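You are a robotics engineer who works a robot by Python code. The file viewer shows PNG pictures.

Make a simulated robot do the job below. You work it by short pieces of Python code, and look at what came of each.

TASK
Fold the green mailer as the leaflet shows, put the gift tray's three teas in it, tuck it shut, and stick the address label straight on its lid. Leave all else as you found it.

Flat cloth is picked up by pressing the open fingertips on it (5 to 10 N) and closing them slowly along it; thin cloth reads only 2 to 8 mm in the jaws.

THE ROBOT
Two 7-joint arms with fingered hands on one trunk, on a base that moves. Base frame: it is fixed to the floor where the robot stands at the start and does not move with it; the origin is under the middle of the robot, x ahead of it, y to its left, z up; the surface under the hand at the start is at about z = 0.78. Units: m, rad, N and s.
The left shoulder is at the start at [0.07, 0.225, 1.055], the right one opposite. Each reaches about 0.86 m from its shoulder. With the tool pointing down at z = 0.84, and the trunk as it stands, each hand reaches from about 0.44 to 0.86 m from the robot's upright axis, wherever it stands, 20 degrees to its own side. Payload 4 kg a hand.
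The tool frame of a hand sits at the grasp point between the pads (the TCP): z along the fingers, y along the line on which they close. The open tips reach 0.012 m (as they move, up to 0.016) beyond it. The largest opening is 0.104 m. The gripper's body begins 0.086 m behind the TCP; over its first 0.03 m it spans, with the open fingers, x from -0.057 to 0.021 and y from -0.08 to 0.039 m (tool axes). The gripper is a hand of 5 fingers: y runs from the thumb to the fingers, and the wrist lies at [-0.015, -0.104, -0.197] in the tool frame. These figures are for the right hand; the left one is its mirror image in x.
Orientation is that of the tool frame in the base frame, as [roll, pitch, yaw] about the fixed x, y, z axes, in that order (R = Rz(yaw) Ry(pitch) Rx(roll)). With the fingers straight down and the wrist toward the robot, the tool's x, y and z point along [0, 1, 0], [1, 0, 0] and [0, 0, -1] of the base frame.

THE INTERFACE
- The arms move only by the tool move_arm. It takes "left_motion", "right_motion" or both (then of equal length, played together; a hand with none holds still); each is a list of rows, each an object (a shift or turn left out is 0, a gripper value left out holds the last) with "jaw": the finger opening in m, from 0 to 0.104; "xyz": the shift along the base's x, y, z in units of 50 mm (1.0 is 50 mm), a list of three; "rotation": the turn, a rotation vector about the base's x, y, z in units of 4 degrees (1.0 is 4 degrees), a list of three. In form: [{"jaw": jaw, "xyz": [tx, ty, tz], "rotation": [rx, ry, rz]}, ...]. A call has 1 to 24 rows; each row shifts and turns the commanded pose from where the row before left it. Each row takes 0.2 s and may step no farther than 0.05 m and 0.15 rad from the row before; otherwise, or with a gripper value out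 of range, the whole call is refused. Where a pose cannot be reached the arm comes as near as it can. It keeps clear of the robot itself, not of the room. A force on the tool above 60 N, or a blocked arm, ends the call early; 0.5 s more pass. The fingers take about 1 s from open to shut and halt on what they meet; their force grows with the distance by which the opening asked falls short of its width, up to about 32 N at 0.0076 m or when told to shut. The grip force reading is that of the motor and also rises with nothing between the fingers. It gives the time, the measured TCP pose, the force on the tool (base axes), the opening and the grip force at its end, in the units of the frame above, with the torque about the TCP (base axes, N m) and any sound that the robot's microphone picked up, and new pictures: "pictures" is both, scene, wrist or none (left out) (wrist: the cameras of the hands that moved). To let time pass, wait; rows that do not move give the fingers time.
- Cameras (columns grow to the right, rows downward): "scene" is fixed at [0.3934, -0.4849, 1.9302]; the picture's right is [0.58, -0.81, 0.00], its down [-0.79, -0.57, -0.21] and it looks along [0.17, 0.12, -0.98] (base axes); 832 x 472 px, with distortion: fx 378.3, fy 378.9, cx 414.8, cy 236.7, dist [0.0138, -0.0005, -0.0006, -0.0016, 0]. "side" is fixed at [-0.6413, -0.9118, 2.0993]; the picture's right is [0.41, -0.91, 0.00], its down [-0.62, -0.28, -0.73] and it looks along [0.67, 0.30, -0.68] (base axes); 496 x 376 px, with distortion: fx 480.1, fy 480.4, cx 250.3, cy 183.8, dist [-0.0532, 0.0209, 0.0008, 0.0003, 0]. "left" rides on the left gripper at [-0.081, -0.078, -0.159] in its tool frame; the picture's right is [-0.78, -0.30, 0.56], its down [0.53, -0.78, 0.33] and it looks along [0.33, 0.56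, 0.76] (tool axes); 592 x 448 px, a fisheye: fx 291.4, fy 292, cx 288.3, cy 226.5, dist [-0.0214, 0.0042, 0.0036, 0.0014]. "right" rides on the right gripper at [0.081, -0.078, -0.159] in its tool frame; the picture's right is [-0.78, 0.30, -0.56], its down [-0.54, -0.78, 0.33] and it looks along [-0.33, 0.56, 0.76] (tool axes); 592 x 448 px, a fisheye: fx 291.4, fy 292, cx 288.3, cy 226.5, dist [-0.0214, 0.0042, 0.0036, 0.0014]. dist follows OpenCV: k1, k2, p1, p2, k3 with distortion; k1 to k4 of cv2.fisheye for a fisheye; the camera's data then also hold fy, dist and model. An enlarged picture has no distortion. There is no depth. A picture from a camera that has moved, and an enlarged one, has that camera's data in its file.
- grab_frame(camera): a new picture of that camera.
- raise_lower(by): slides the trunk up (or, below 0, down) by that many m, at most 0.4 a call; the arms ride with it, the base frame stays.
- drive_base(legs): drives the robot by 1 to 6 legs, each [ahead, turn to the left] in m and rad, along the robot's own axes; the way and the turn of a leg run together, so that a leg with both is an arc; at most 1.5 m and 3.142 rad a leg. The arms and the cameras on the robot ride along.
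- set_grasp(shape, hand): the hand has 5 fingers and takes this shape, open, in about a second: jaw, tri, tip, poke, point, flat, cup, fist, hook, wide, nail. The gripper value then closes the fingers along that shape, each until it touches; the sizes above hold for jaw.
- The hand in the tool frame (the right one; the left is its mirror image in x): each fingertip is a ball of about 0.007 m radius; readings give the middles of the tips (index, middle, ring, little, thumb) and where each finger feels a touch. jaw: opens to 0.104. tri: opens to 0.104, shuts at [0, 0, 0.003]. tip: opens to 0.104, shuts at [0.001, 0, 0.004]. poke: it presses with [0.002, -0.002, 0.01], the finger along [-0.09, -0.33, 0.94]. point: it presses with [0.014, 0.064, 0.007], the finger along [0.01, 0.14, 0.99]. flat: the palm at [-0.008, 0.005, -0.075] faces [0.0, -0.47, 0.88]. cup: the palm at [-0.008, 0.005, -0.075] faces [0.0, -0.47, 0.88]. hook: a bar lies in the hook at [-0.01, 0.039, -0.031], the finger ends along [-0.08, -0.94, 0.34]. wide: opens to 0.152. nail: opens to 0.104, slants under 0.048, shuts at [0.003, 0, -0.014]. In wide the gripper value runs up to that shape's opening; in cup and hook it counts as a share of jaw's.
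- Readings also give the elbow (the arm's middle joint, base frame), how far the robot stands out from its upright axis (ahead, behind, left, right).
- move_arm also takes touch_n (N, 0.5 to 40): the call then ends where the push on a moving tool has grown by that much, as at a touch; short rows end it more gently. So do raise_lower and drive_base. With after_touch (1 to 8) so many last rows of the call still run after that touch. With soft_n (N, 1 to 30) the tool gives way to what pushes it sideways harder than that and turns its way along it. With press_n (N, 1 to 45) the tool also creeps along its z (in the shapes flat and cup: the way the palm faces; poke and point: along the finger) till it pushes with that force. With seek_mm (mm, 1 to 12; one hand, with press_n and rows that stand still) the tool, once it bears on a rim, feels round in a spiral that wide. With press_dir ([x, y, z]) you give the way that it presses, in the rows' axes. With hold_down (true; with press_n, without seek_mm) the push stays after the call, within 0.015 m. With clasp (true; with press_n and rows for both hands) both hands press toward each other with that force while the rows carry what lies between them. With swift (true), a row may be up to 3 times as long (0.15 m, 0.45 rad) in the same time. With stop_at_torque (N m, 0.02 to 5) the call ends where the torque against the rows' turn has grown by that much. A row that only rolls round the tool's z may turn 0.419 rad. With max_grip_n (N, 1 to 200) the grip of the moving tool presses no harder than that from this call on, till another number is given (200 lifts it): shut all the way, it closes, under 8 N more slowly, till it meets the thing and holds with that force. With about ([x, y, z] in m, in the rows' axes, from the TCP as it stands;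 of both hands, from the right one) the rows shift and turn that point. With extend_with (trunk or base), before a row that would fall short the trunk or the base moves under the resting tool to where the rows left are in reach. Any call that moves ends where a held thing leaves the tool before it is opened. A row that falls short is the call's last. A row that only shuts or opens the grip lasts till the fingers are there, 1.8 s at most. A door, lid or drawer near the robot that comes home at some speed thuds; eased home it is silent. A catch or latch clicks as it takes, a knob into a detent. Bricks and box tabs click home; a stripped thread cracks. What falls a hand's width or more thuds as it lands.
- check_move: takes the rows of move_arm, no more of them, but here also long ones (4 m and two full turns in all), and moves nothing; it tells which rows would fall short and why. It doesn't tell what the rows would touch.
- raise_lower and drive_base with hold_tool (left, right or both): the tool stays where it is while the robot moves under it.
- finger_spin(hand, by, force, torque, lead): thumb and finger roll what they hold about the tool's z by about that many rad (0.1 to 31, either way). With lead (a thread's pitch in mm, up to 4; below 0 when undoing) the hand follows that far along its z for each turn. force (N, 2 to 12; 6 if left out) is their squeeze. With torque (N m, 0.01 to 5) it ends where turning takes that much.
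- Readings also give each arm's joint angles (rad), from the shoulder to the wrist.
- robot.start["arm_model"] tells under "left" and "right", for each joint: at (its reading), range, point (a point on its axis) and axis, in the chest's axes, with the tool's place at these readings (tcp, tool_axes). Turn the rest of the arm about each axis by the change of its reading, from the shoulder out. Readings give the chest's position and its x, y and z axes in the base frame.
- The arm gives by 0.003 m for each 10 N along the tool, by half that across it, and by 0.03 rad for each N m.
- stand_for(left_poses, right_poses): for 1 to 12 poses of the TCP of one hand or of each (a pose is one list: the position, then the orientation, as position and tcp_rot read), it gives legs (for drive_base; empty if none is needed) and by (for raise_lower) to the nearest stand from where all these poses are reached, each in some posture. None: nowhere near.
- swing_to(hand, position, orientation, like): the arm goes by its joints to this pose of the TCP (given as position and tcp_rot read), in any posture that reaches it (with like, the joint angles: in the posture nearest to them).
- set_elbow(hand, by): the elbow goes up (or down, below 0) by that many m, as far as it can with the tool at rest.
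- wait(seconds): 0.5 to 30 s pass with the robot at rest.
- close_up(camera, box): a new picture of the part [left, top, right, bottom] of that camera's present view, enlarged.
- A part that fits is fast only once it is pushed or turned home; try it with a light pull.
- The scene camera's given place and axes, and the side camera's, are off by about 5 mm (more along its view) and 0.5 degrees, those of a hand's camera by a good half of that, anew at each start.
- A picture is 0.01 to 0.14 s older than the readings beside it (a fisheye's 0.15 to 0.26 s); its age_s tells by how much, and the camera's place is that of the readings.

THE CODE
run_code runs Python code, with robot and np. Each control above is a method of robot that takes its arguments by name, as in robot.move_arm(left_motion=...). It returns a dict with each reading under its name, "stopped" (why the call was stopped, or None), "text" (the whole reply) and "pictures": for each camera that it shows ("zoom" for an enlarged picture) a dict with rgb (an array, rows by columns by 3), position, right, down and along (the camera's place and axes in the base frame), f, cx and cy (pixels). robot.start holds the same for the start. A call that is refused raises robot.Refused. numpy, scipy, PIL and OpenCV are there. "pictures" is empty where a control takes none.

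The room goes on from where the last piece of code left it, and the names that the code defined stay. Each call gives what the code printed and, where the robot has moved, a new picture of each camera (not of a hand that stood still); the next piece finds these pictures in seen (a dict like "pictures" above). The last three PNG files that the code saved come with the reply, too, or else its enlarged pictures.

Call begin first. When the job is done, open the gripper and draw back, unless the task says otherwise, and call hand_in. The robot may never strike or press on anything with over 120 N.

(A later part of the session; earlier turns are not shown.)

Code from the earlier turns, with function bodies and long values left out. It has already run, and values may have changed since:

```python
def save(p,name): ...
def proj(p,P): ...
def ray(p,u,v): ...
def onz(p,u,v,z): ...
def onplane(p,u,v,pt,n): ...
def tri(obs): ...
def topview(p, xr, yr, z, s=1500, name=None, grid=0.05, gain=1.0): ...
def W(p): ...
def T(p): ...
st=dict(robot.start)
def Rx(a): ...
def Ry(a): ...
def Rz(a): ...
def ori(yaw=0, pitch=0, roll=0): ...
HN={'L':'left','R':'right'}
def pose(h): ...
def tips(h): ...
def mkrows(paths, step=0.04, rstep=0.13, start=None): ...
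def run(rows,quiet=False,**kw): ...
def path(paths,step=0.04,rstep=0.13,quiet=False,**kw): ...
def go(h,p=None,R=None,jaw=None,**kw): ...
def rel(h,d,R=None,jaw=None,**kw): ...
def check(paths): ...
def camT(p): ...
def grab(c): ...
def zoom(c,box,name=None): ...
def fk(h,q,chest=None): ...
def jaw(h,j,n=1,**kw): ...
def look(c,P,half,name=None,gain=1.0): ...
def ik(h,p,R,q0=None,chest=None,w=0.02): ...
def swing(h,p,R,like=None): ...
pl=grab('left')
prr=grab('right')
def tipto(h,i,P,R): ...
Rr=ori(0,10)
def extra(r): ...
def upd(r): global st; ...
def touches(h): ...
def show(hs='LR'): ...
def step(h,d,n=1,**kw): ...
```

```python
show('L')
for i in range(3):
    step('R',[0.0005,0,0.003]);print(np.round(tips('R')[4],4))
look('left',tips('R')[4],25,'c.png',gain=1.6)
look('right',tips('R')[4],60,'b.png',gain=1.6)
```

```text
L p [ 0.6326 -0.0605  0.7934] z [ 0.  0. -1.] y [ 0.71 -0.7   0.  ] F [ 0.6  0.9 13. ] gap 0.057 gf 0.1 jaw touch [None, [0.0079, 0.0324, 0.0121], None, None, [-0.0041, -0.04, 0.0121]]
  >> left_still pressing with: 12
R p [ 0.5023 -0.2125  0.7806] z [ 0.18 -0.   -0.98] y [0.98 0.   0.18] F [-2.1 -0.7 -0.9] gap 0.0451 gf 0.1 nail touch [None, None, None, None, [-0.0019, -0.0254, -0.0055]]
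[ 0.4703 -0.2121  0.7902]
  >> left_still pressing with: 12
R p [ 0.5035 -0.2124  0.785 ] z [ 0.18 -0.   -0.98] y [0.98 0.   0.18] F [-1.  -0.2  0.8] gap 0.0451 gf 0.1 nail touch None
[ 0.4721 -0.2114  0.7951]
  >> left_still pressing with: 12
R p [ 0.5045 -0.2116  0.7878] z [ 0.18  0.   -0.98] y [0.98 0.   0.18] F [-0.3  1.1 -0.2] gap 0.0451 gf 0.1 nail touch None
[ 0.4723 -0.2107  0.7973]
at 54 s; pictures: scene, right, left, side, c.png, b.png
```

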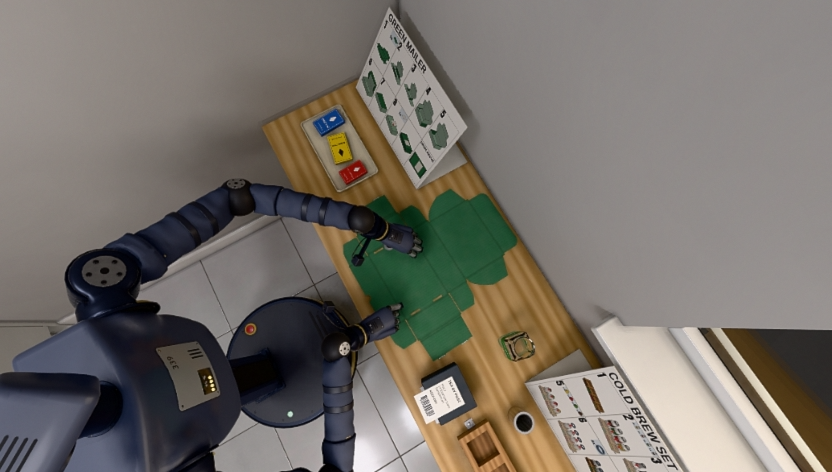

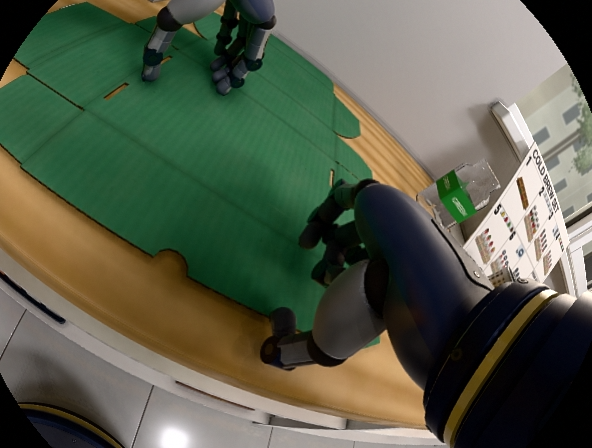

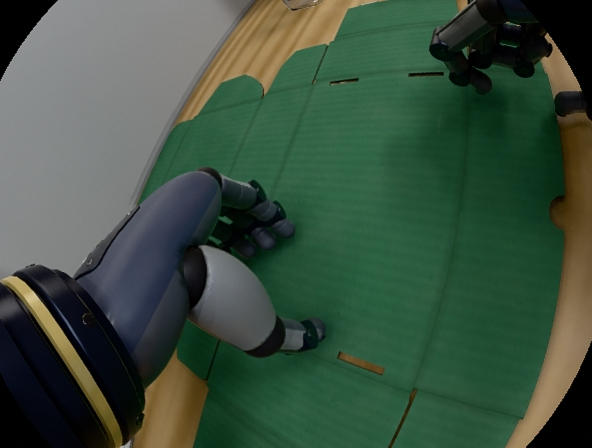

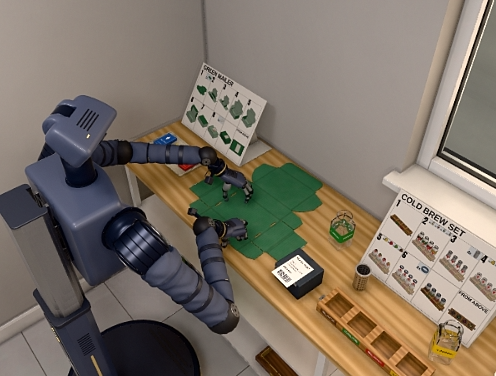

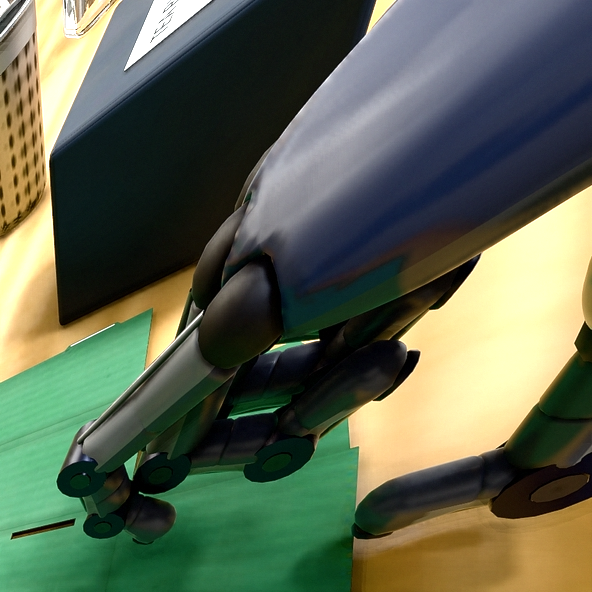

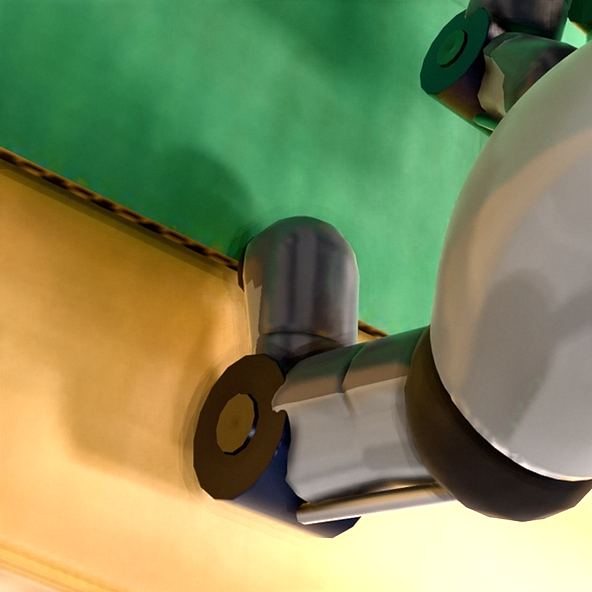

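```python
pl=grab('left');prr=grab('right')
topview(pl,(0.42,0.72),(-0.42,0.06),0.783,s=2000,name='a.png',gain=1.3)
topview(prr,(0.42,0.72),(-0.42,0.06),0.783,s=2000,name='b.png',gain=1.1)
z=look('right',[0.475,-0.16,0.783],50,'c.png',gain=1.3)
```

```text
at 54 s; pictures: a.png, b.png, c.png
```

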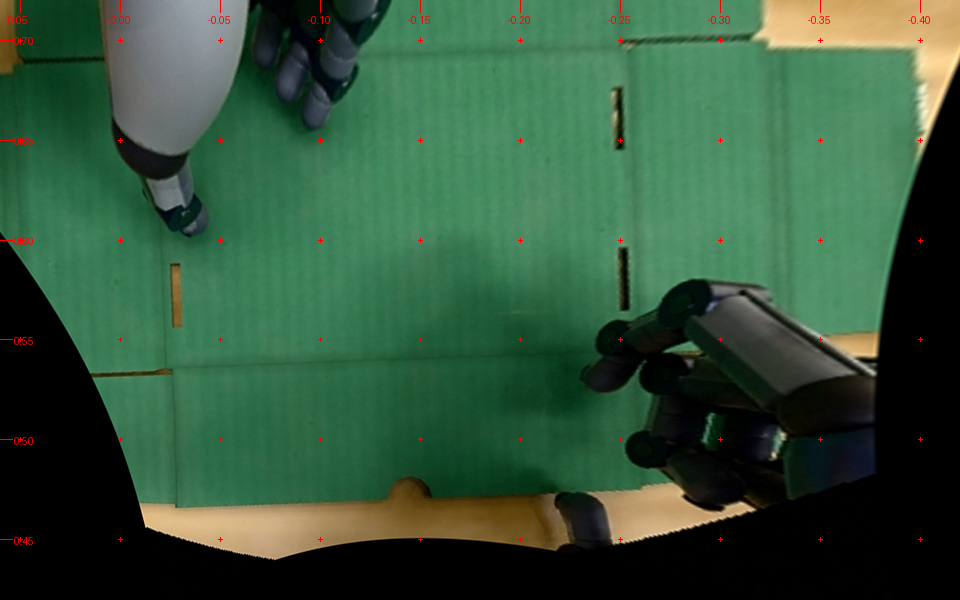

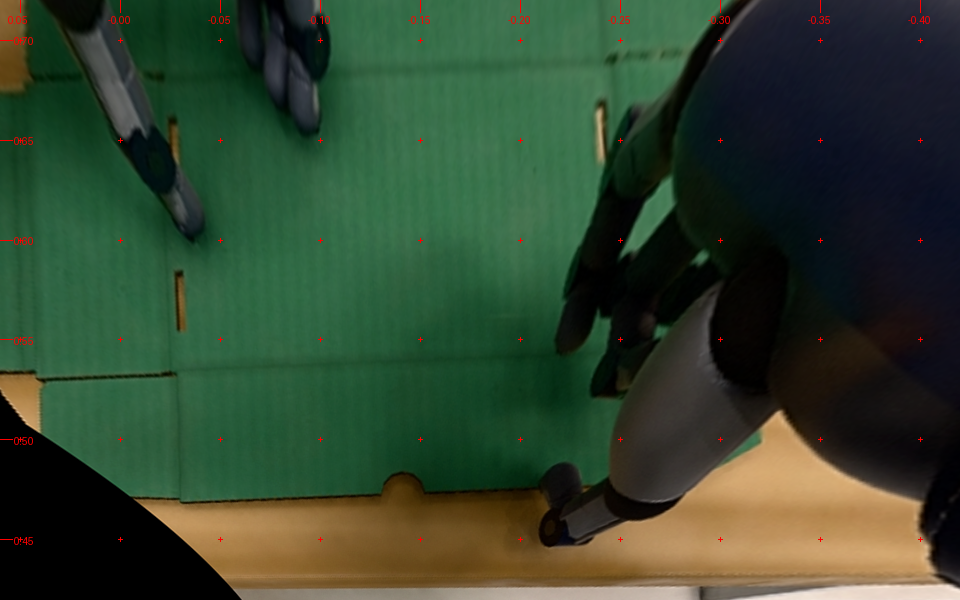

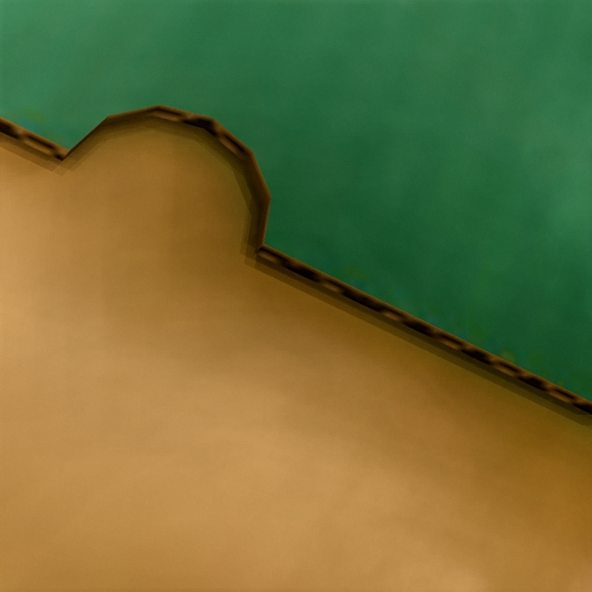

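```python
rel('R',[-0.015,0,0.03],quiet=True)
rel('L',[0,0,0.03],quiet=True)
check({'L':[([0.64,-0.14,0.82],ori(-90,0))]})
go('L',[0.64,-0.14,0.82],ori(-90,0),0.10)
rel('L',[0,0,-0.035],step=0.004,touch_n=2)
r=run({'L':[{}]*3},press_n=15,hold_down=True)
upd(robot.wait(seconds=2));show();print(np.round(tips('L'),4))
```

```text
  >> left_still pressing with: 12
CHECK every row is in reach
left fingertips at the last pose, as now bent (base frame): [[0.5, -0.428, 0.816], [0.515, -0.435, 0.816], [0.53, -0.443, 0.82], [0.542, -0.451, 0.832], [0.538, -0.361, 0.817]]
L p [ 0.6396 -0.139   0.82  ] z [-0.  0. -1.] y [ 0. -1. -0.] F [-0.3 -0.6  0.6] gap 0.0935 gf 0.0 jaw touch None
  >> stopped in row 9 (left hand): the force on the tool changed by as much as was asked; the commanded pose now lies on the row's line, as far along as the tool got
L p [ 0.6397 -0.1389  0.7937] z [-0. -0. -1.] y [ 0. -1.  0.] F [0.3 1.2 0.4] gap 0.0935 gf 0.1 jaw touch [None, [0.0083, 0.0592, 0.0107], None, None, None]
  >> left_still pressing with: 15
L p [ 0.6405 -0.1409  0.7925] z [ 0.01 -0.02 -1.  ] y [ 0.   -1.    0.02] F [-0.7  3.  13. ] gap 0.093 gf 0.0 jaw touch [None, [0.0086, 0.0586, 0.0105], None, None, [-0.0002, -0.0582, 0.009]]
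L p [ 0.6399 -0.1406  0.7928] z [ 0.01 -0.02 -1.  ] y [ 0.   -1.    0.02] F [-1.6  4.3 13.9] gap 0.0912 gf 0.0 jaw touch [None, [0.009, 0.0588, 0.0115], None, None, [-0.0032, -0.0588, 0.0083]]
R p [ 0.4896 -0.2119  0.8181] z [ 0.18  0.   -0.98] y [0.98 0.   0.18] F [-1.4 -0.5 -0.1] gap 0.0451 gf 0.0 nail touch None
[[ 0.6339 -0.1974  0.7903]
 [ 0.6509 -0.1972  0.7898]
 [ 0.6681 -0.1974  0.7936]
 [ 0.6827 -0.1972  0.8125]
 [ 0.6398 -0.0852  0.7889]]
at 63 s; pictures: scene, right, left, side
```

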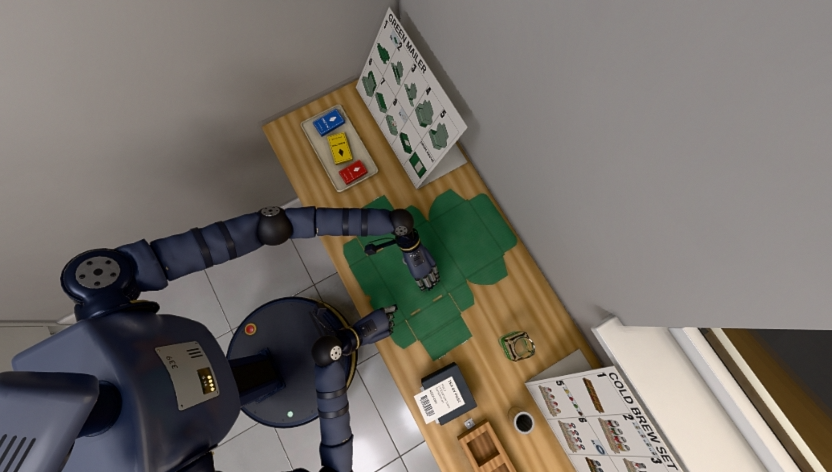

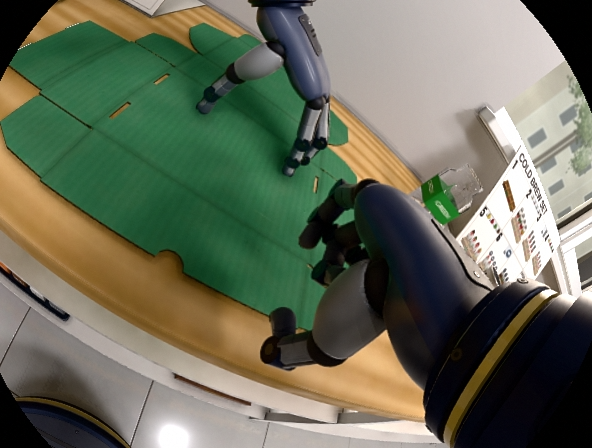

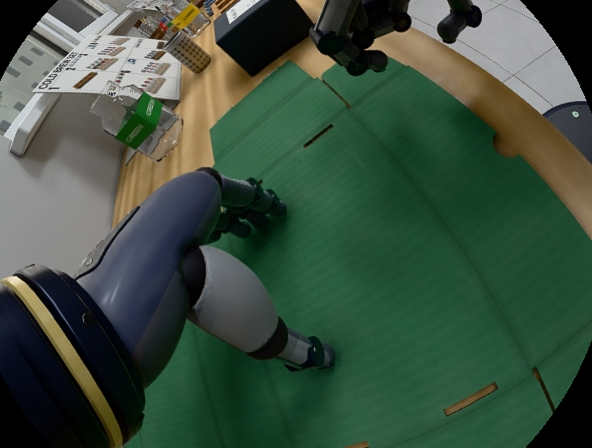

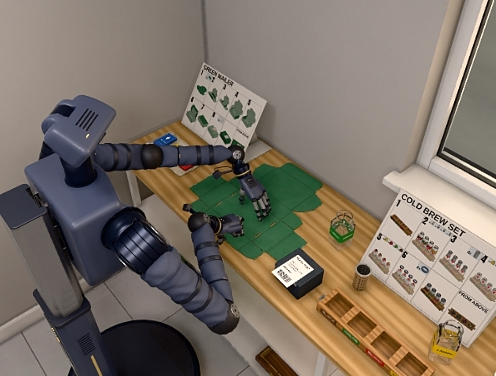

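```python
Rr=ori(0,6)
go('R',tipto('R',4,[0.459,-0.18,0.80],Rr),Rr)
r=rel('R',[0,0,-0.02],step=0.002,touch_n=2.5)
print(np.round(tips('R')[[0,4]],4))
for i in range(5):
    step('R',[0.003,0,0]);print(np.round(tips('R')[4],4))
    if T(st['right_contact_force'])[0]<-6.5:break
show('L')
look('left',tips('R')[4],25,'c.png',gain=1.6)
look('right',tips('R')[4],50,'b.png',gain=1.4)
```

```text
>> left_still pressing with: 15
R p [ 0.4886 -0.1796  0.7876] z [ 0.1  -0.   -0.99] y [ 0.99 -0.    0.1 ] F [-0.9 -1.   0.3] gap 0.0451 gf 0.1 nail touch None
  >> left_still pressing with: 15 | stopped in row 8 (right hand): the force on the tool changed by as much as was asked; the commanded pose now lies on the row's line, as far along as the tool got
R p [ 0.4872 -0.1803  0.7763] z [ 0.1  -0.   -0.99] y [ 0.99 -0.    0.1 ] F [ 1.8 -0.8  0.8] gap 0.0451 gf 0.0 nail touch [None, None, None, None, [-0.0027, -0.0329, -0.0075]]
[[ 0.5161 -0.1793  0.7932]
 [ 0.4559 -0.1793  0.7882]]
  >> left_still pressing with: 15
R p [ 0.4916 -0.1806  0.7771] z [ 0.1  -0.   -0.99] y [ 0.99 -0.    0.1 ] F [-0.4 -0.7  1.3] gap 0.0454 gf 0.0 nail touch [None, None, None, None, [-0.003, -0.0342, -0.0077]]
[ 0.4598 -0.1794  0.7892]
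  >> left_still pressing with: 15
R p [ 0.4945 -0.18    0.7771] z [ 0.1  -0.   -0.99] y [ 0.99 -0.    0.1 ] F [-0.5 -0.3  1.6] gap 0.0454 gf 0.1 nail touch [None, None, None, None, [-0.0031, -0.034, -0.0074]]
[ 0.4627 -0.1788  0.7892]
  >> left_still pressing with: 15
R p [ 0.4971 -0.1795  0.7763] z [ 0.1  -0.   -0.99] y [ 0.99 -0.    0.1 ] F [-0.5 -1.   0.5] gap 0.0454 gf 0.0 nail touch [None, None, None, None, [-0.0038, -0.0332, -0.0079]]
[ 0.4654 -0.1783  0.7884]
  >> left_still pressing with: 15
R p [ 0.4992 -0.1799  0.7765] z [ 0.1  -0.   -0.99] y [ 0.99 -0.    0.1 ] F [-0.3  0.4  1.5] gap 0.0454 gf 0.1 nail touch [None, None, None, None, [-0.0028, -0.0344, -0.0071]]
[ 0.4674 -0.1787  0.7886]
  >> left_still pressing with: 15
R p [ 0.5029 -0.1791  0.776 ] z [ 0.1  -0.   -0.99] y [0.99 0.   0.1 ] F [-4.9 -0.7  4.6] gap 0.0461 gf 0.1 nail touch [None, None, None, None, [-0.0014, -0.0293, -0.008]]
[ 0.4711 -0.1781  0.7882]
L p [ 0.6413 -0.1431  0.7941] z [ 0.01 -0.03 -1.  ] y [ 0.01 -1.    0.03] F [ 1.6 -0.4 13.4] gap 0.0898 gf 0.0 jaw touch [None, [0.0079, 0.06, 0.0118], None, None, [-0.0046, -0.0614, 0.0091]]
at 73 s; pictures: scene, right, side, c.png, b.png
```

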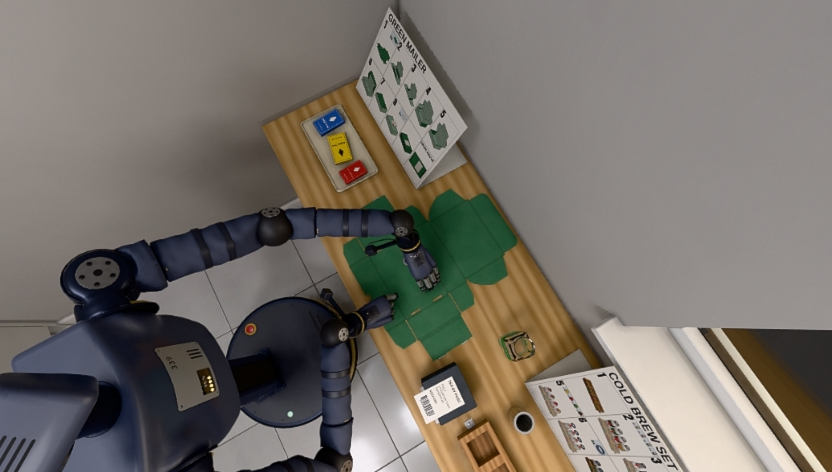

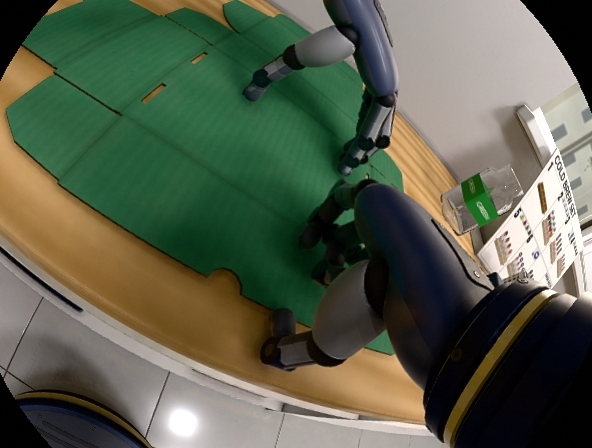

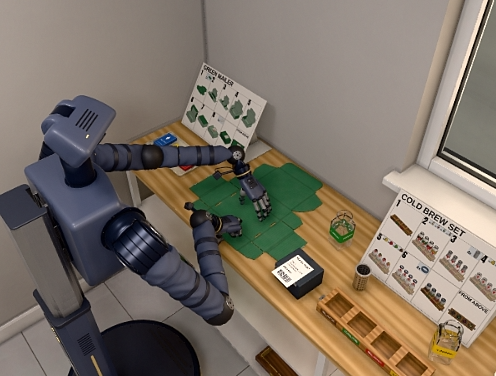

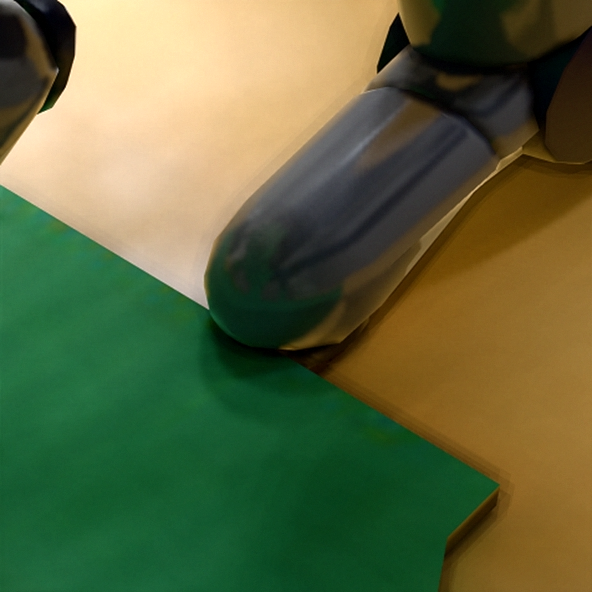

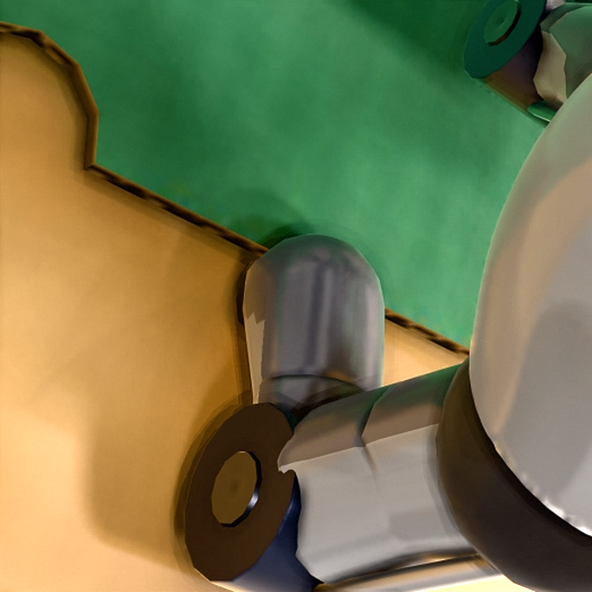

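```python
def dirW(d): 
    d=np.array(d,float);return [float(x) for x in W(d/np.linalg.norm(d))]
r=step('R',[0,0,0.006],n=6,press_n=6,press_dir=dirW([1,0,0]));print(np.round(tips('R')[[0,4]],4))
look('left',tips('R')[4],35,'c.png',gain=1.6)
look('right',tips('R')[4],50,'b.png',gain=1.4)
```

```text
>> left_still pressing with: 15
R p [ 0.5031 -0.1785  0.7815] z [ 0.1 -0.  -1. ] y [1.  0.  0.1] F [-7.1  0.3 -0.5] gap 0.0452 gf 0.1 nail touch [None, None, None, None, [-0.0023, -0.0248, -0.0055]]
[[ 0.5319 -0.1775  0.7984]
 [ 0.4707 -0.1773  0.7927]]
at 78 s; pictures: scene, right, side, c.png, b.png
```

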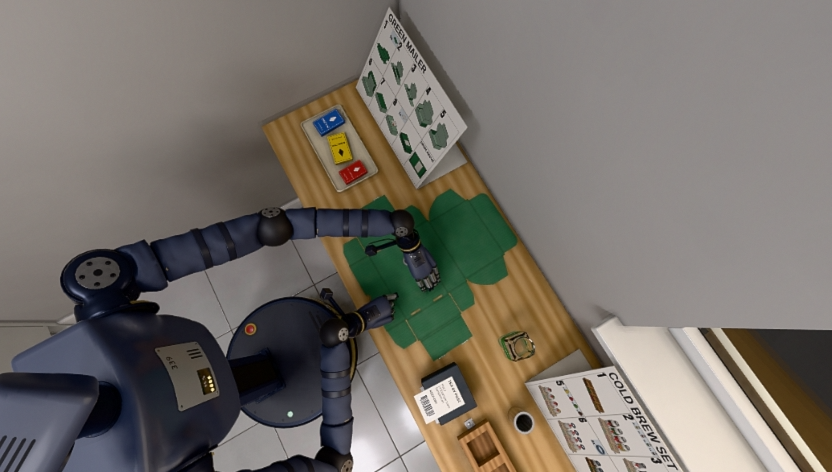

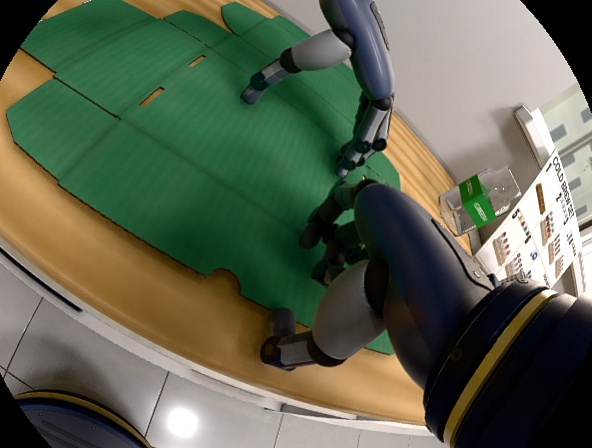

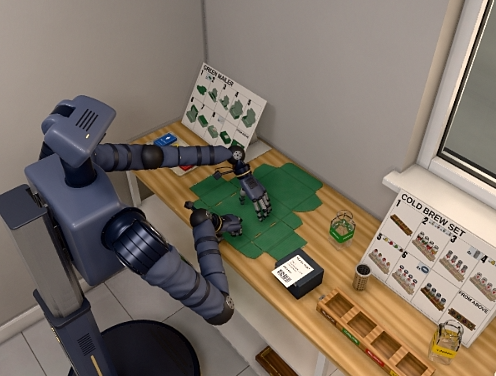

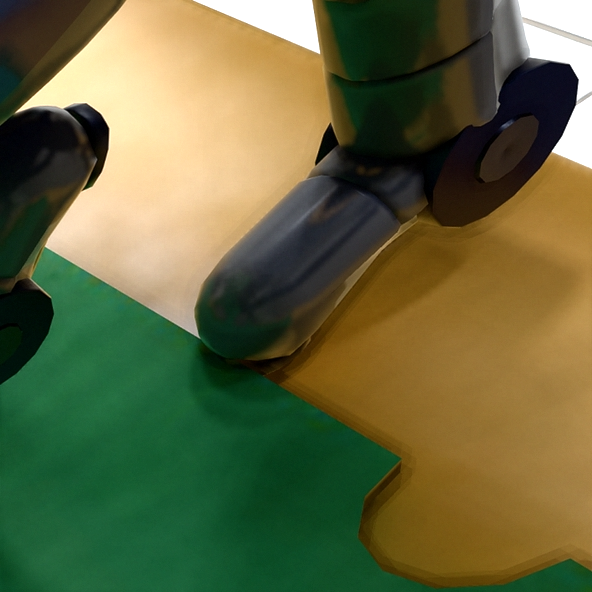

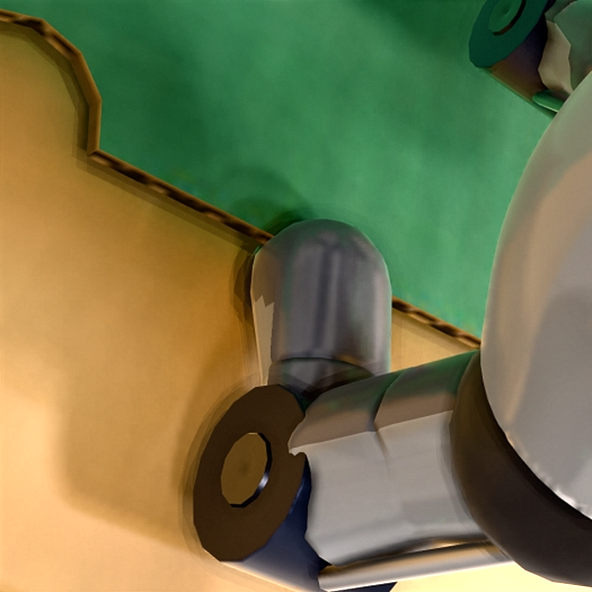

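```python
r=step('R',[0,0,0.012],n=6,press_n=5,press_dir=dirW([1,0,0]));print(np.round(tips('R')[[0,4]],4))
look('left',tips('R')[4],45,'c.png',gain=1.6)
look('right',tips('R')[4],60,'b.png',gain=1.4)
```

```text
>> left_still pressing with: 15
R p [ 0.5063 -0.1801  0.7935] z [ 0.11 -0.   -0.99] y [ 0.99 -0.    0.11] F [-0.1 -0.6  0.3] gap 0.0452 gf 0.1 nail touch None
[[ 0.535  -0.1791  0.8105]
 [ 0.4744 -0.179   0.8054]]
at 83 s; pictures: scene, right, side, c.png, b.png
```

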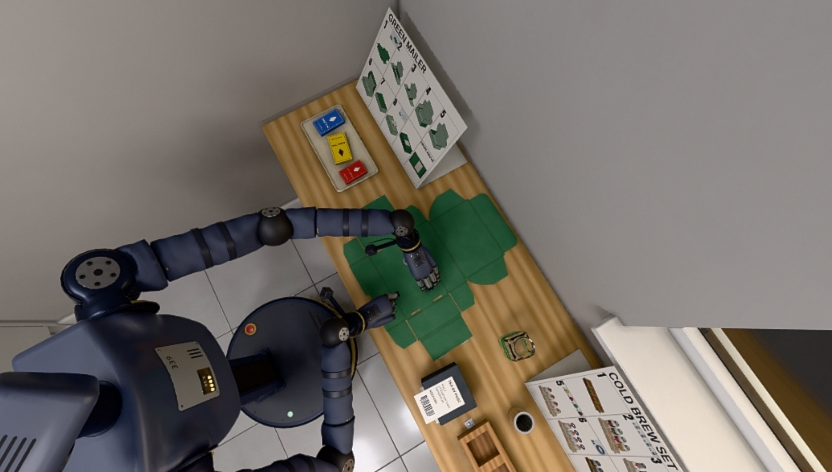

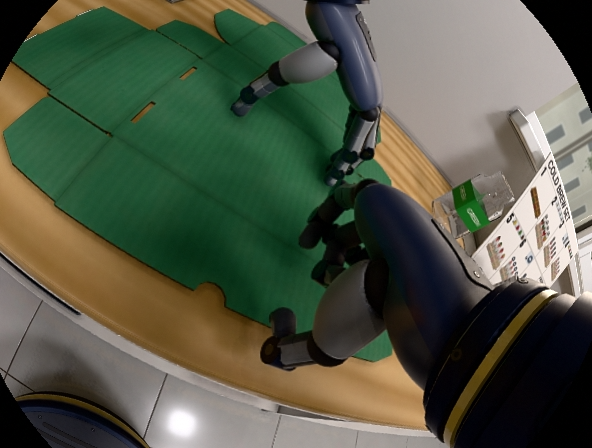

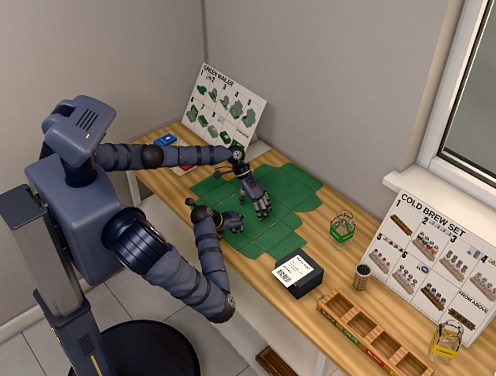

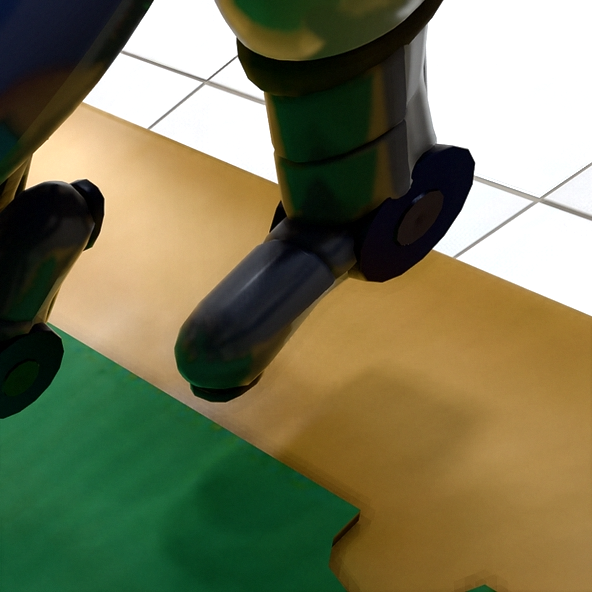

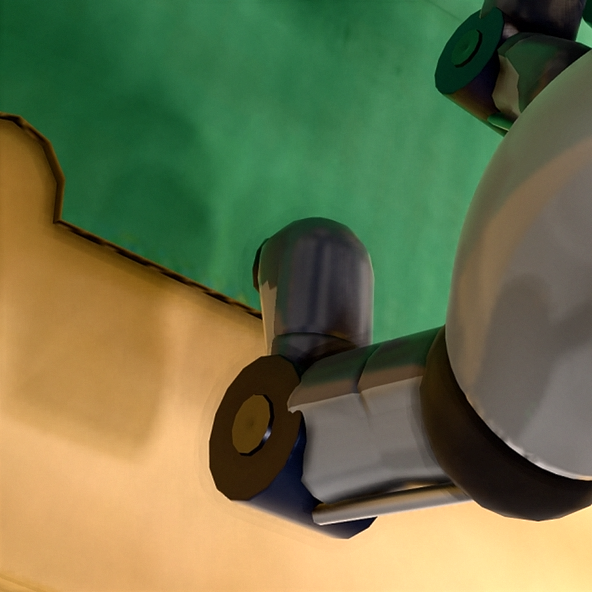

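```python
zr=look('right',[0.47,-0.03,0.783],45,'a.png',gain=1.3)
pl=grab('left');prr=grab('right')
topview(pl,(0.42,0.72),(-0.42,0.06),0.783,s=2000,name='b.png',gain=1.3)
topview(prr,(0.42,0.72),(-0.42,0.06),0.783,s=2000,name='c.png',gain=1.1)
```

```text
at 86 s; pictures: a.png, b.png, c.png
```

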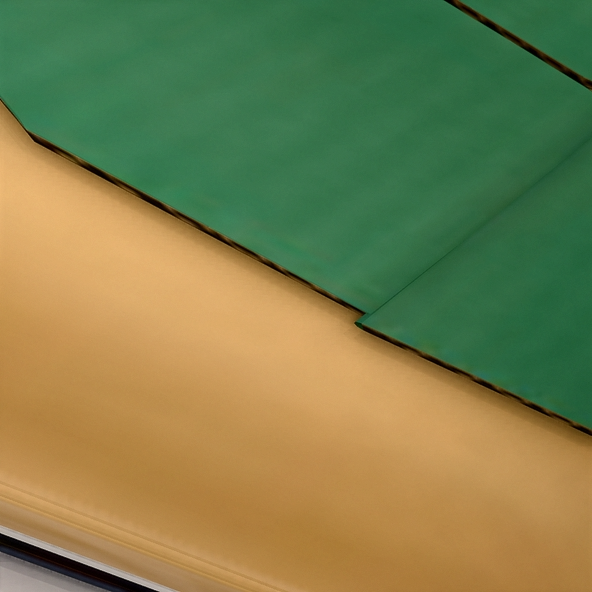

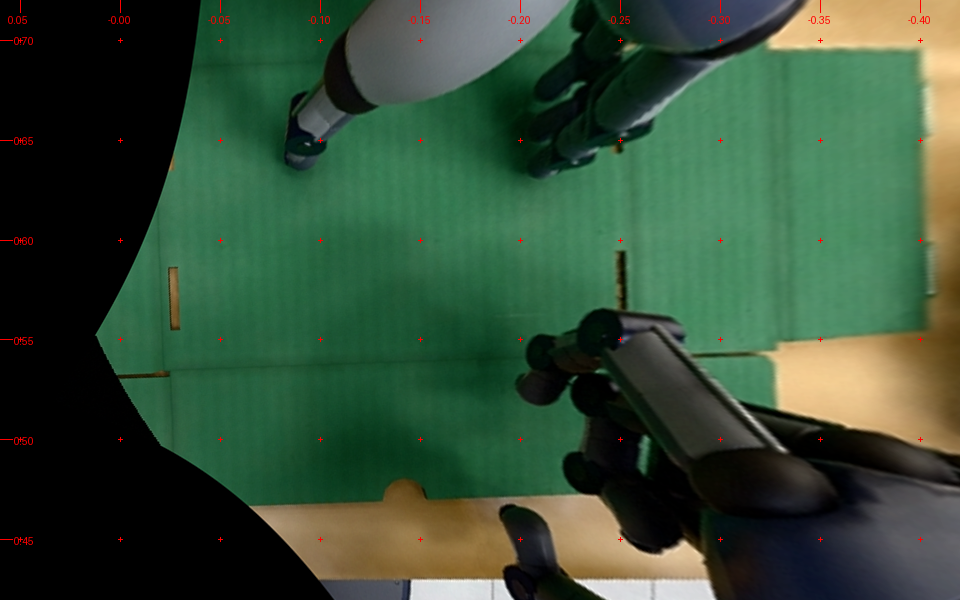

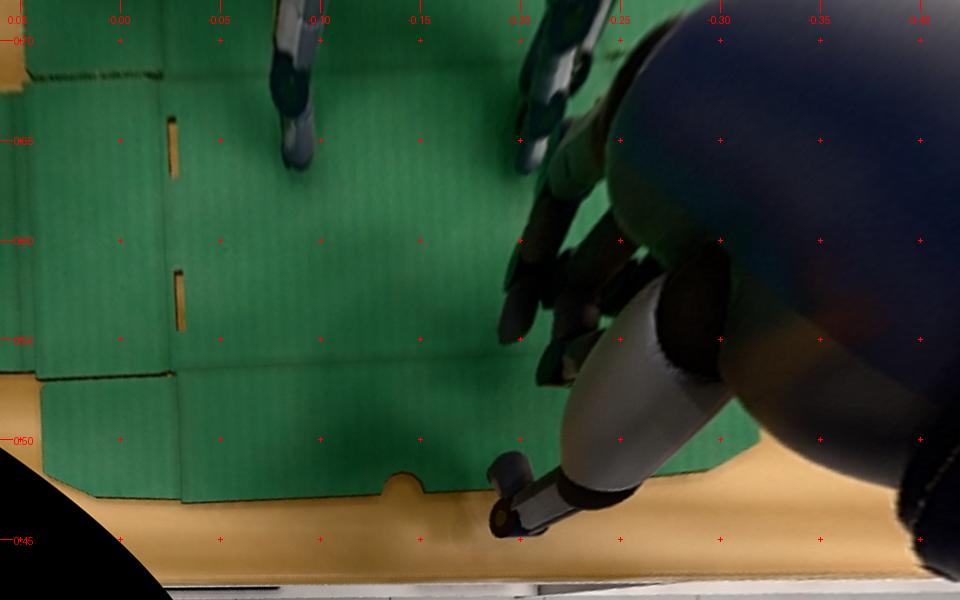

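```python
rel('R',[-0.01,0,0.04],quiet=True)
r=upd(robot.set_grasp(shape='tip',hand='right'));extra(r)
jaw('R',0.06);print(st['right_fingertips'])
Rr=ori(0,15)
go('R',tipto('R',4,[0.458,-0.18,0.80],Rr),Rr)
r=rel('R',[0,0,-0.02],step=0.002,touch_n=1.5)
print(np.round(tips('R'),4))
step('R',[0,0,0.0005])
for i in range(8):
    step('R',[0.002,0,0]);print(np.round(tips('R')[4],4))
    if T(st['right_contact_force'])[0]<-4:break
look('left',tips('R')[4],35,'c.png',gain=1.6)
look('right',tips('R')[4],50,'b.png',gain=1.4)
```

```text
>> left_still pressing with: 15
  >> left_still pressing with: 15
  >> left_still pressing with: 15
R p [ 0.4947 -0.1816  0.834 ] z [ 0.11 -0.   -0.99] y [ 0.99 -0.    0.11] F [ 0.6  1.1 -0.1] gap 0.0605 gf 0.1 tip touch None
[[0.0, 0.0363, 0.004], [-0.0078, -0.0041, -0.0474], [-0.0249, -0.0076, -0.0547], [-0.0355, -0.0074, -0.0625], [0.0009, -0.0384, 0.0037]]
  >> left_still pressing with: 15
R p [ 0.4959 -0.1801  0.8131] z [ 0.26  0.   -0.97] y [ 0.97 -0.    0.26] F [ 0.  -0.3 -0.3] gap 0.0605 gf 0.0 tip touch None
  >> left_still pressing with: 15 | stopped in row 8 (right hand): the force on the tool changed by as much as was asked; the commanded pose now lies on the row's line, as far along as the tool got
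R p [ 0.4961 -0.1796  0.8018] z [ 0.26  0.   -0.97] y [0.97 0.   0.26] F [0.  0.1 0.1] gap 0.0603 gf 0.1 tip touch [None, None, None, None, [0.0035, -0.0427, 0.0121]]
[[ 0.5322 -0.1796  0.8073]
 [ 0.4799 -0.1875  0.8465]
 [ 0.4757 -0.2038  0.8529]
 [ 0.4728 -0.2152  0.8602]
 [ 0.4599 -0.1787  0.7883]]
  >> left_still pressing with: 15
R p [ 0.4968 -0.1817  0.803 ] z [ 0.26  0.   -0.97] y [ 0.97 -0.    0.26] F [ 0.3 -0.9  0.7] gap 0.0607 gf 0.0 tip touch [None, None, None, None, [0.004, -0.0434, 0.0123]]
  >> left_still pressing with: 15
R p [ 0.498  -0.1797  0.802 ] z [ 0.26  0.   -0.97] y [0.97 0.   0.26] F [ 0.3 -0.7  2.2] gap 0.0599 gf 0.0 tip touch [None, None, None, None, [0.0027, -0.0424, 0.0111]]
[ 0.4621 -0.1807  0.79  ]
  >> left_still pressing with: 15
R p [ 0.4995 -0.1805  0.8008] z [ 0.25  0.   -0.97] y [0.97 0.   0.25] F [ 0.2 -0.6  0.4] gap 0.0605 gf 0.0 tip touch [None, None, None, None, [0.0041, -0.0432, 0.0121]]
[ 0.4639 -0.1796  0.7884]
  >> left_still pressing with: 15
R p [ 0.5018 -0.1794  0.8036] z [ 0.26  0.   -0.97] y [0.97 0.   0.26] F [-1.1  0.4  1.9] gap 0.0605 gf 0.0 tip touch [None, None, None, None, [0.0042, -0.0435, 0.0117]]
[ 0.4662 -0.1785  0.7911]
  >> left_still pressing with: 15
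R p [ 0.5043 -0.1802  0.8014] z [ 0.25  0.   -0.97] y [0.97 0.   0.25] F [ 0.  -0.5  0. ] gap 0.0597 gf 0.1 tip touch [None, None, None, None, [0.0055, -0.0421, 0.0125]]
[ 0.4683 -0.1788  0.7889]
  >> left_still pressing with: 15
R p [ 0.506  -0.1811  0.8013] z [ 0.26  0.   -0.97] y [0.97 0.   0.26] F [-0.4  0.3  0.1] gap 0.0596 gf 0.0 tip touch [None, None, None, None, [0.0042, -0.0422, 0.0117]]
[ 0.4701 -0.1796  0.7887]
  >> left_still pressing with: 15
R p [ 0.5063 -0.1803  0.8027] z [ 0.26  0.   -0.97] y [0.97 0.   0.26] F [-0.1  0.   1.8] gap 0.06 gf 0.0 tip touch [None, None, None, None, [0.0033, -0.0399, 0.0101]]
[ 0.4697 -0.181   0.79  ]
  >> left_still pressing with: 15
R p [ 0.509  -0.1801  0.8018] z [ 0.25  0.   -0.97] y [0.97 0.   0.25] F [-1.1 -0.7  2.4] gap 0.0608 gf 0.0 tip touch [None, None, None, None, [0.0021, -0.0425, 0.0108]]
[ 0.4722 -0.1812  0.7894]
  >> left_still pressing with: 15
R p [ 0.5108 -0.1798  0.801 ] z [ 0.25  0.   -0.97] y [0.97 0.   0.25] F [-1.  -0.9  2.1] gap 0.0604 gf 0.0 tip touch [None, None, None, None, [0.0028, -0.0408, 0.0099]]
[ 0.4732 -0.1802  0.7882]
at 102 s; pictures: scene, right, side, c.png, b.png
```

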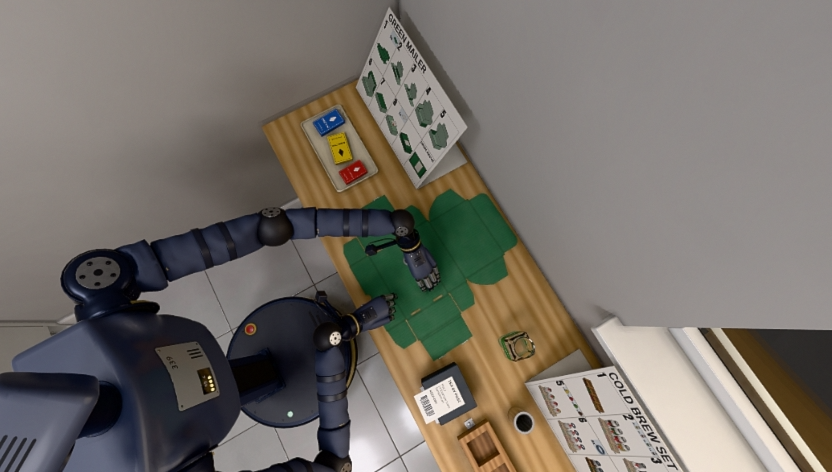

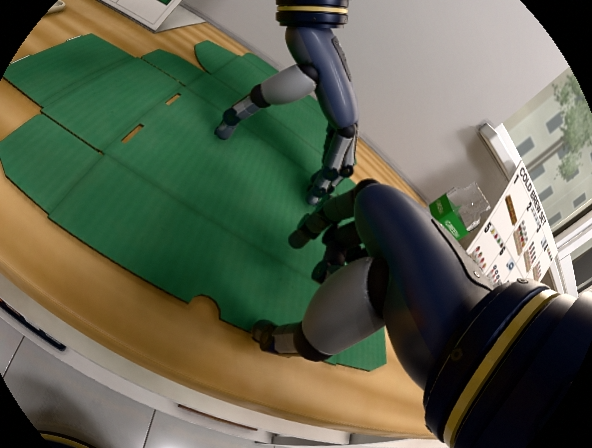

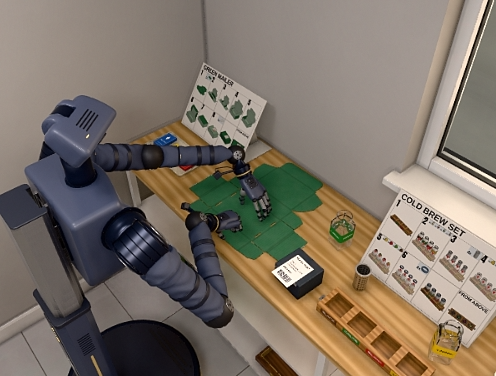

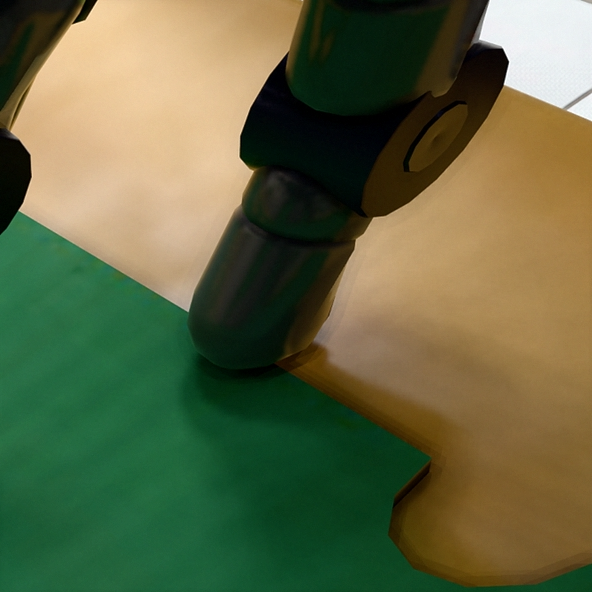

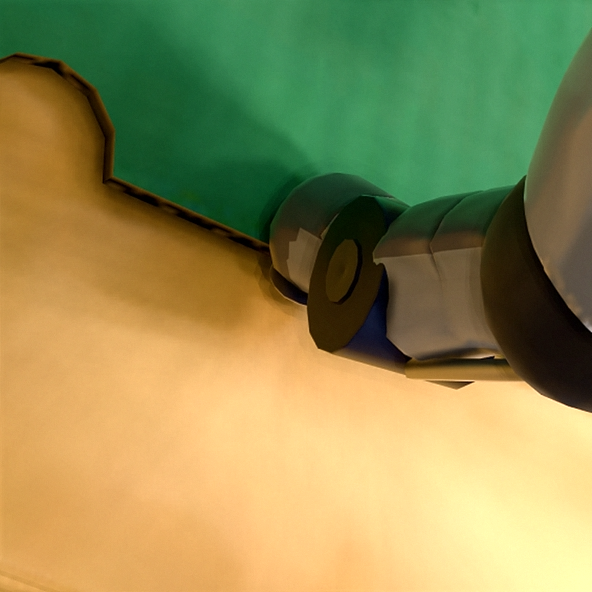

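```python
rel('R',[-0.015,0,0.04],quiet=True)
r=upd(robot.set_grasp(shape='nail',hand='right'));extra(r)
jaw('R',0.045,quiet=True)
Rr=ori(0,8)
go('R',tipto('R',4,[0.463,-0.18,0.80],Rr),Rr,quiet=True)
r=rel('R',[0,0,-0.02],step=0.002,touch_n=2.5)
for i in range(9):
    step('R',[0.002,0,0],quiet=True);F=T(st['right_contact_force']);print(np.round(tips('R')[4],4),np.round(F,1),touches('R'))
    if F[0]<-7.5:break
def poly(h,pts,jaws=None,**kw):
    rows=[]
    for i in range(1,len(pts)):
        rows.append({'xyz':[float(x) for x in W(np.array(pts[i])-np.array(pts[i-1]))/0.05]})
    return run({h:rows},**kw)
L=0.066
ths=np.radians([0,3,7,12,18,25,32,39,46])
pts=[np.array([-(L-0.0015*min(1,t/0.3))*np.cos(t),0,(L-0.0015*min(1,t/0.3))*np.sin(t)]) for t in ths]
poly('R',pts);show('L')
print(np.round(tips('R')[4],4))
look('left',tips('R')[4],60,'c.png',gain=1.6)
```

```text
>> left_still pressing with: 15
  >> left_still pressing with: 15
  >> left_still pressing with: 15
  >> left_still pressing with: 15
  >> left_still pressing with: 15 | stopped in row 8 (right hand): the force on the tool changed by as much as was asked; the commanded pose now lies on the row's line, as far along as the tool got
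R p [ 0.4944 -0.1802  0.7774] z [ 0.14 -0.   -0.99] y [ 0.99 -0.    0.14] F [0.  0.7 0.3] gap 0.0448 gf 0.1 nail touch [None, None, None, None, [-0.003, -0.0327, -0.0069]]
  >> left_still pressing with: 15
[ 0.4629 -0.1784  0.7873] [ 0.3 -0.1  0.3] [None, None, None, None, [-0.0024, -0.0345, -0.0073]]
  >> left_still pressing with: 15
[ 0.4638 -0.1787  0.7889] [-0.8 -0.2  0. ] [None, None, None, None, [-0.0029, -0.0332, -0.0074]]
  >> left_still pressing with: 15
[ 0.4665 -0.1789  0.7896] [ 0.6 -0.1  0.3] [None, None, None, None, [-0.0026, -0.0339, -0.0074]]
  >> left_still pressing with: 15
[ 0.4696 -0.1777  0.7879] [-0.9  1.8  0.9] [None, None, None, None, [-0.002, -0.028, -0.0061]]
  >> left_still pressing with: 15
[ 0.47   -0.1777  0.7868] [-4.9 -0.3  2.9] [None, None, None, None, [-0.0027, -0.0284, -0.0056]]
  >> left_still pressing with: 15
[ 0.4705 -0.1793  0.788 ] [-9.2  0.5  3.9] [None, None, None, None, [-0.0013, -0.0267, -0.0071]]
  >> left_still pressing with: 15
R p [ 0.5278 -0.18    0.8224] z [ 0.14 -0.   -0.99] y [ 0.99 -0.    0.14] F [0.1 0.4 0.3] gap 0.0451 gf 0.0 nail touch None
L p [ 0.6423 -0.1421  0.7925] z [ 0.01 -0.02 -1.  ] y [ 0.01 -1.    0.02] F [ 1.9 -0.1 15.2] gap 0.0895 gf 0.1 jaw touch [None, [0.0079, 0.0598, 0.0109], None, None, [-0.0037, -0.0613, 0.0092]]
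[ 0.4964 -0.1781  0.8329]
at 119 s; pictures: scene, right, side, c.png
```

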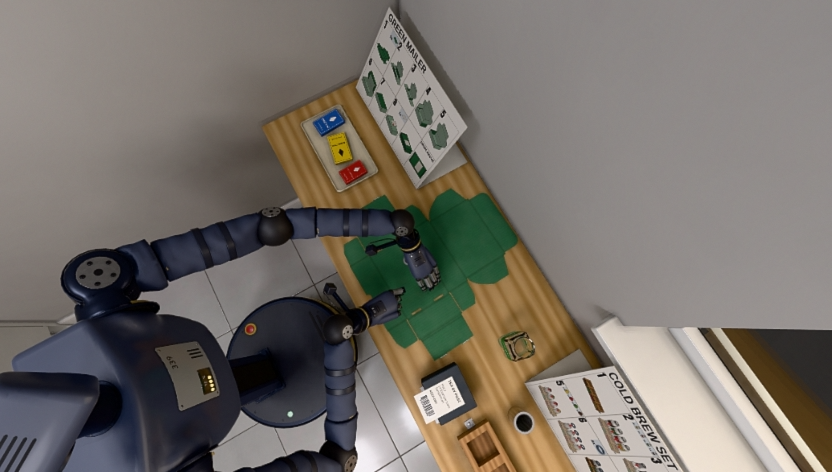

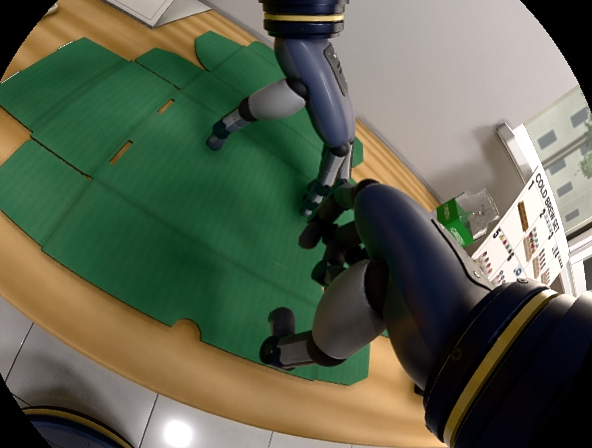

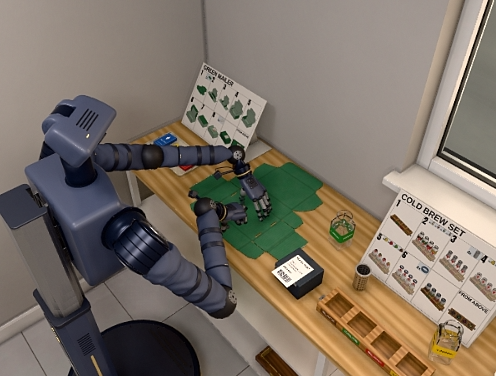

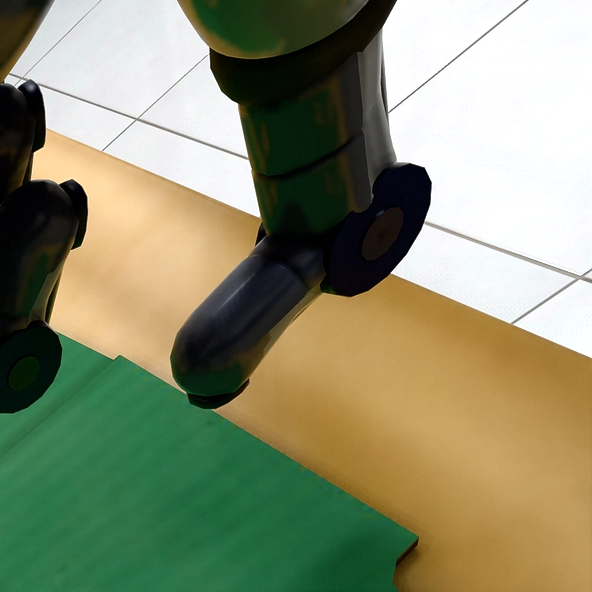

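```python
go('R',[0.52,-0.30,0.92],ori(0,10),quiet=True)
def blankview(name='a.png',z=0.783,xr=(0.34,0.97),yr=(-0.46,0.18),s=1400):
    zs=zoom('scene',[300,165,540,390]);zs=fixscene(zs)
    topview(zs,xr,yr,z,s=s,name=name,gain=1.4);return zs
def fixscene(p):
    q=dict(p);q['position']=p['position']+np.array([0.006,0.007,0]);return q
r=step('L',[-0.03,0,0],n=6,press_n=8)
zs=blankview('a.png')
```

```text
>> left_still pressing with: 15
L p [ 0.6133 -0.1419  0.7948] z [ 0.01 -0.02 -1.  ] y [ 0.01 -1.    0.02] F [ 3.4 -0.6  7.2] gap 0.09 gf 0.1 jaw touch [None, [0.0082, 0.0593, 0.0118], None, None, [-0.0009, -0.0546, 0.0096]]
at 124 s; pictures: scene, right, left, side, a.png
```

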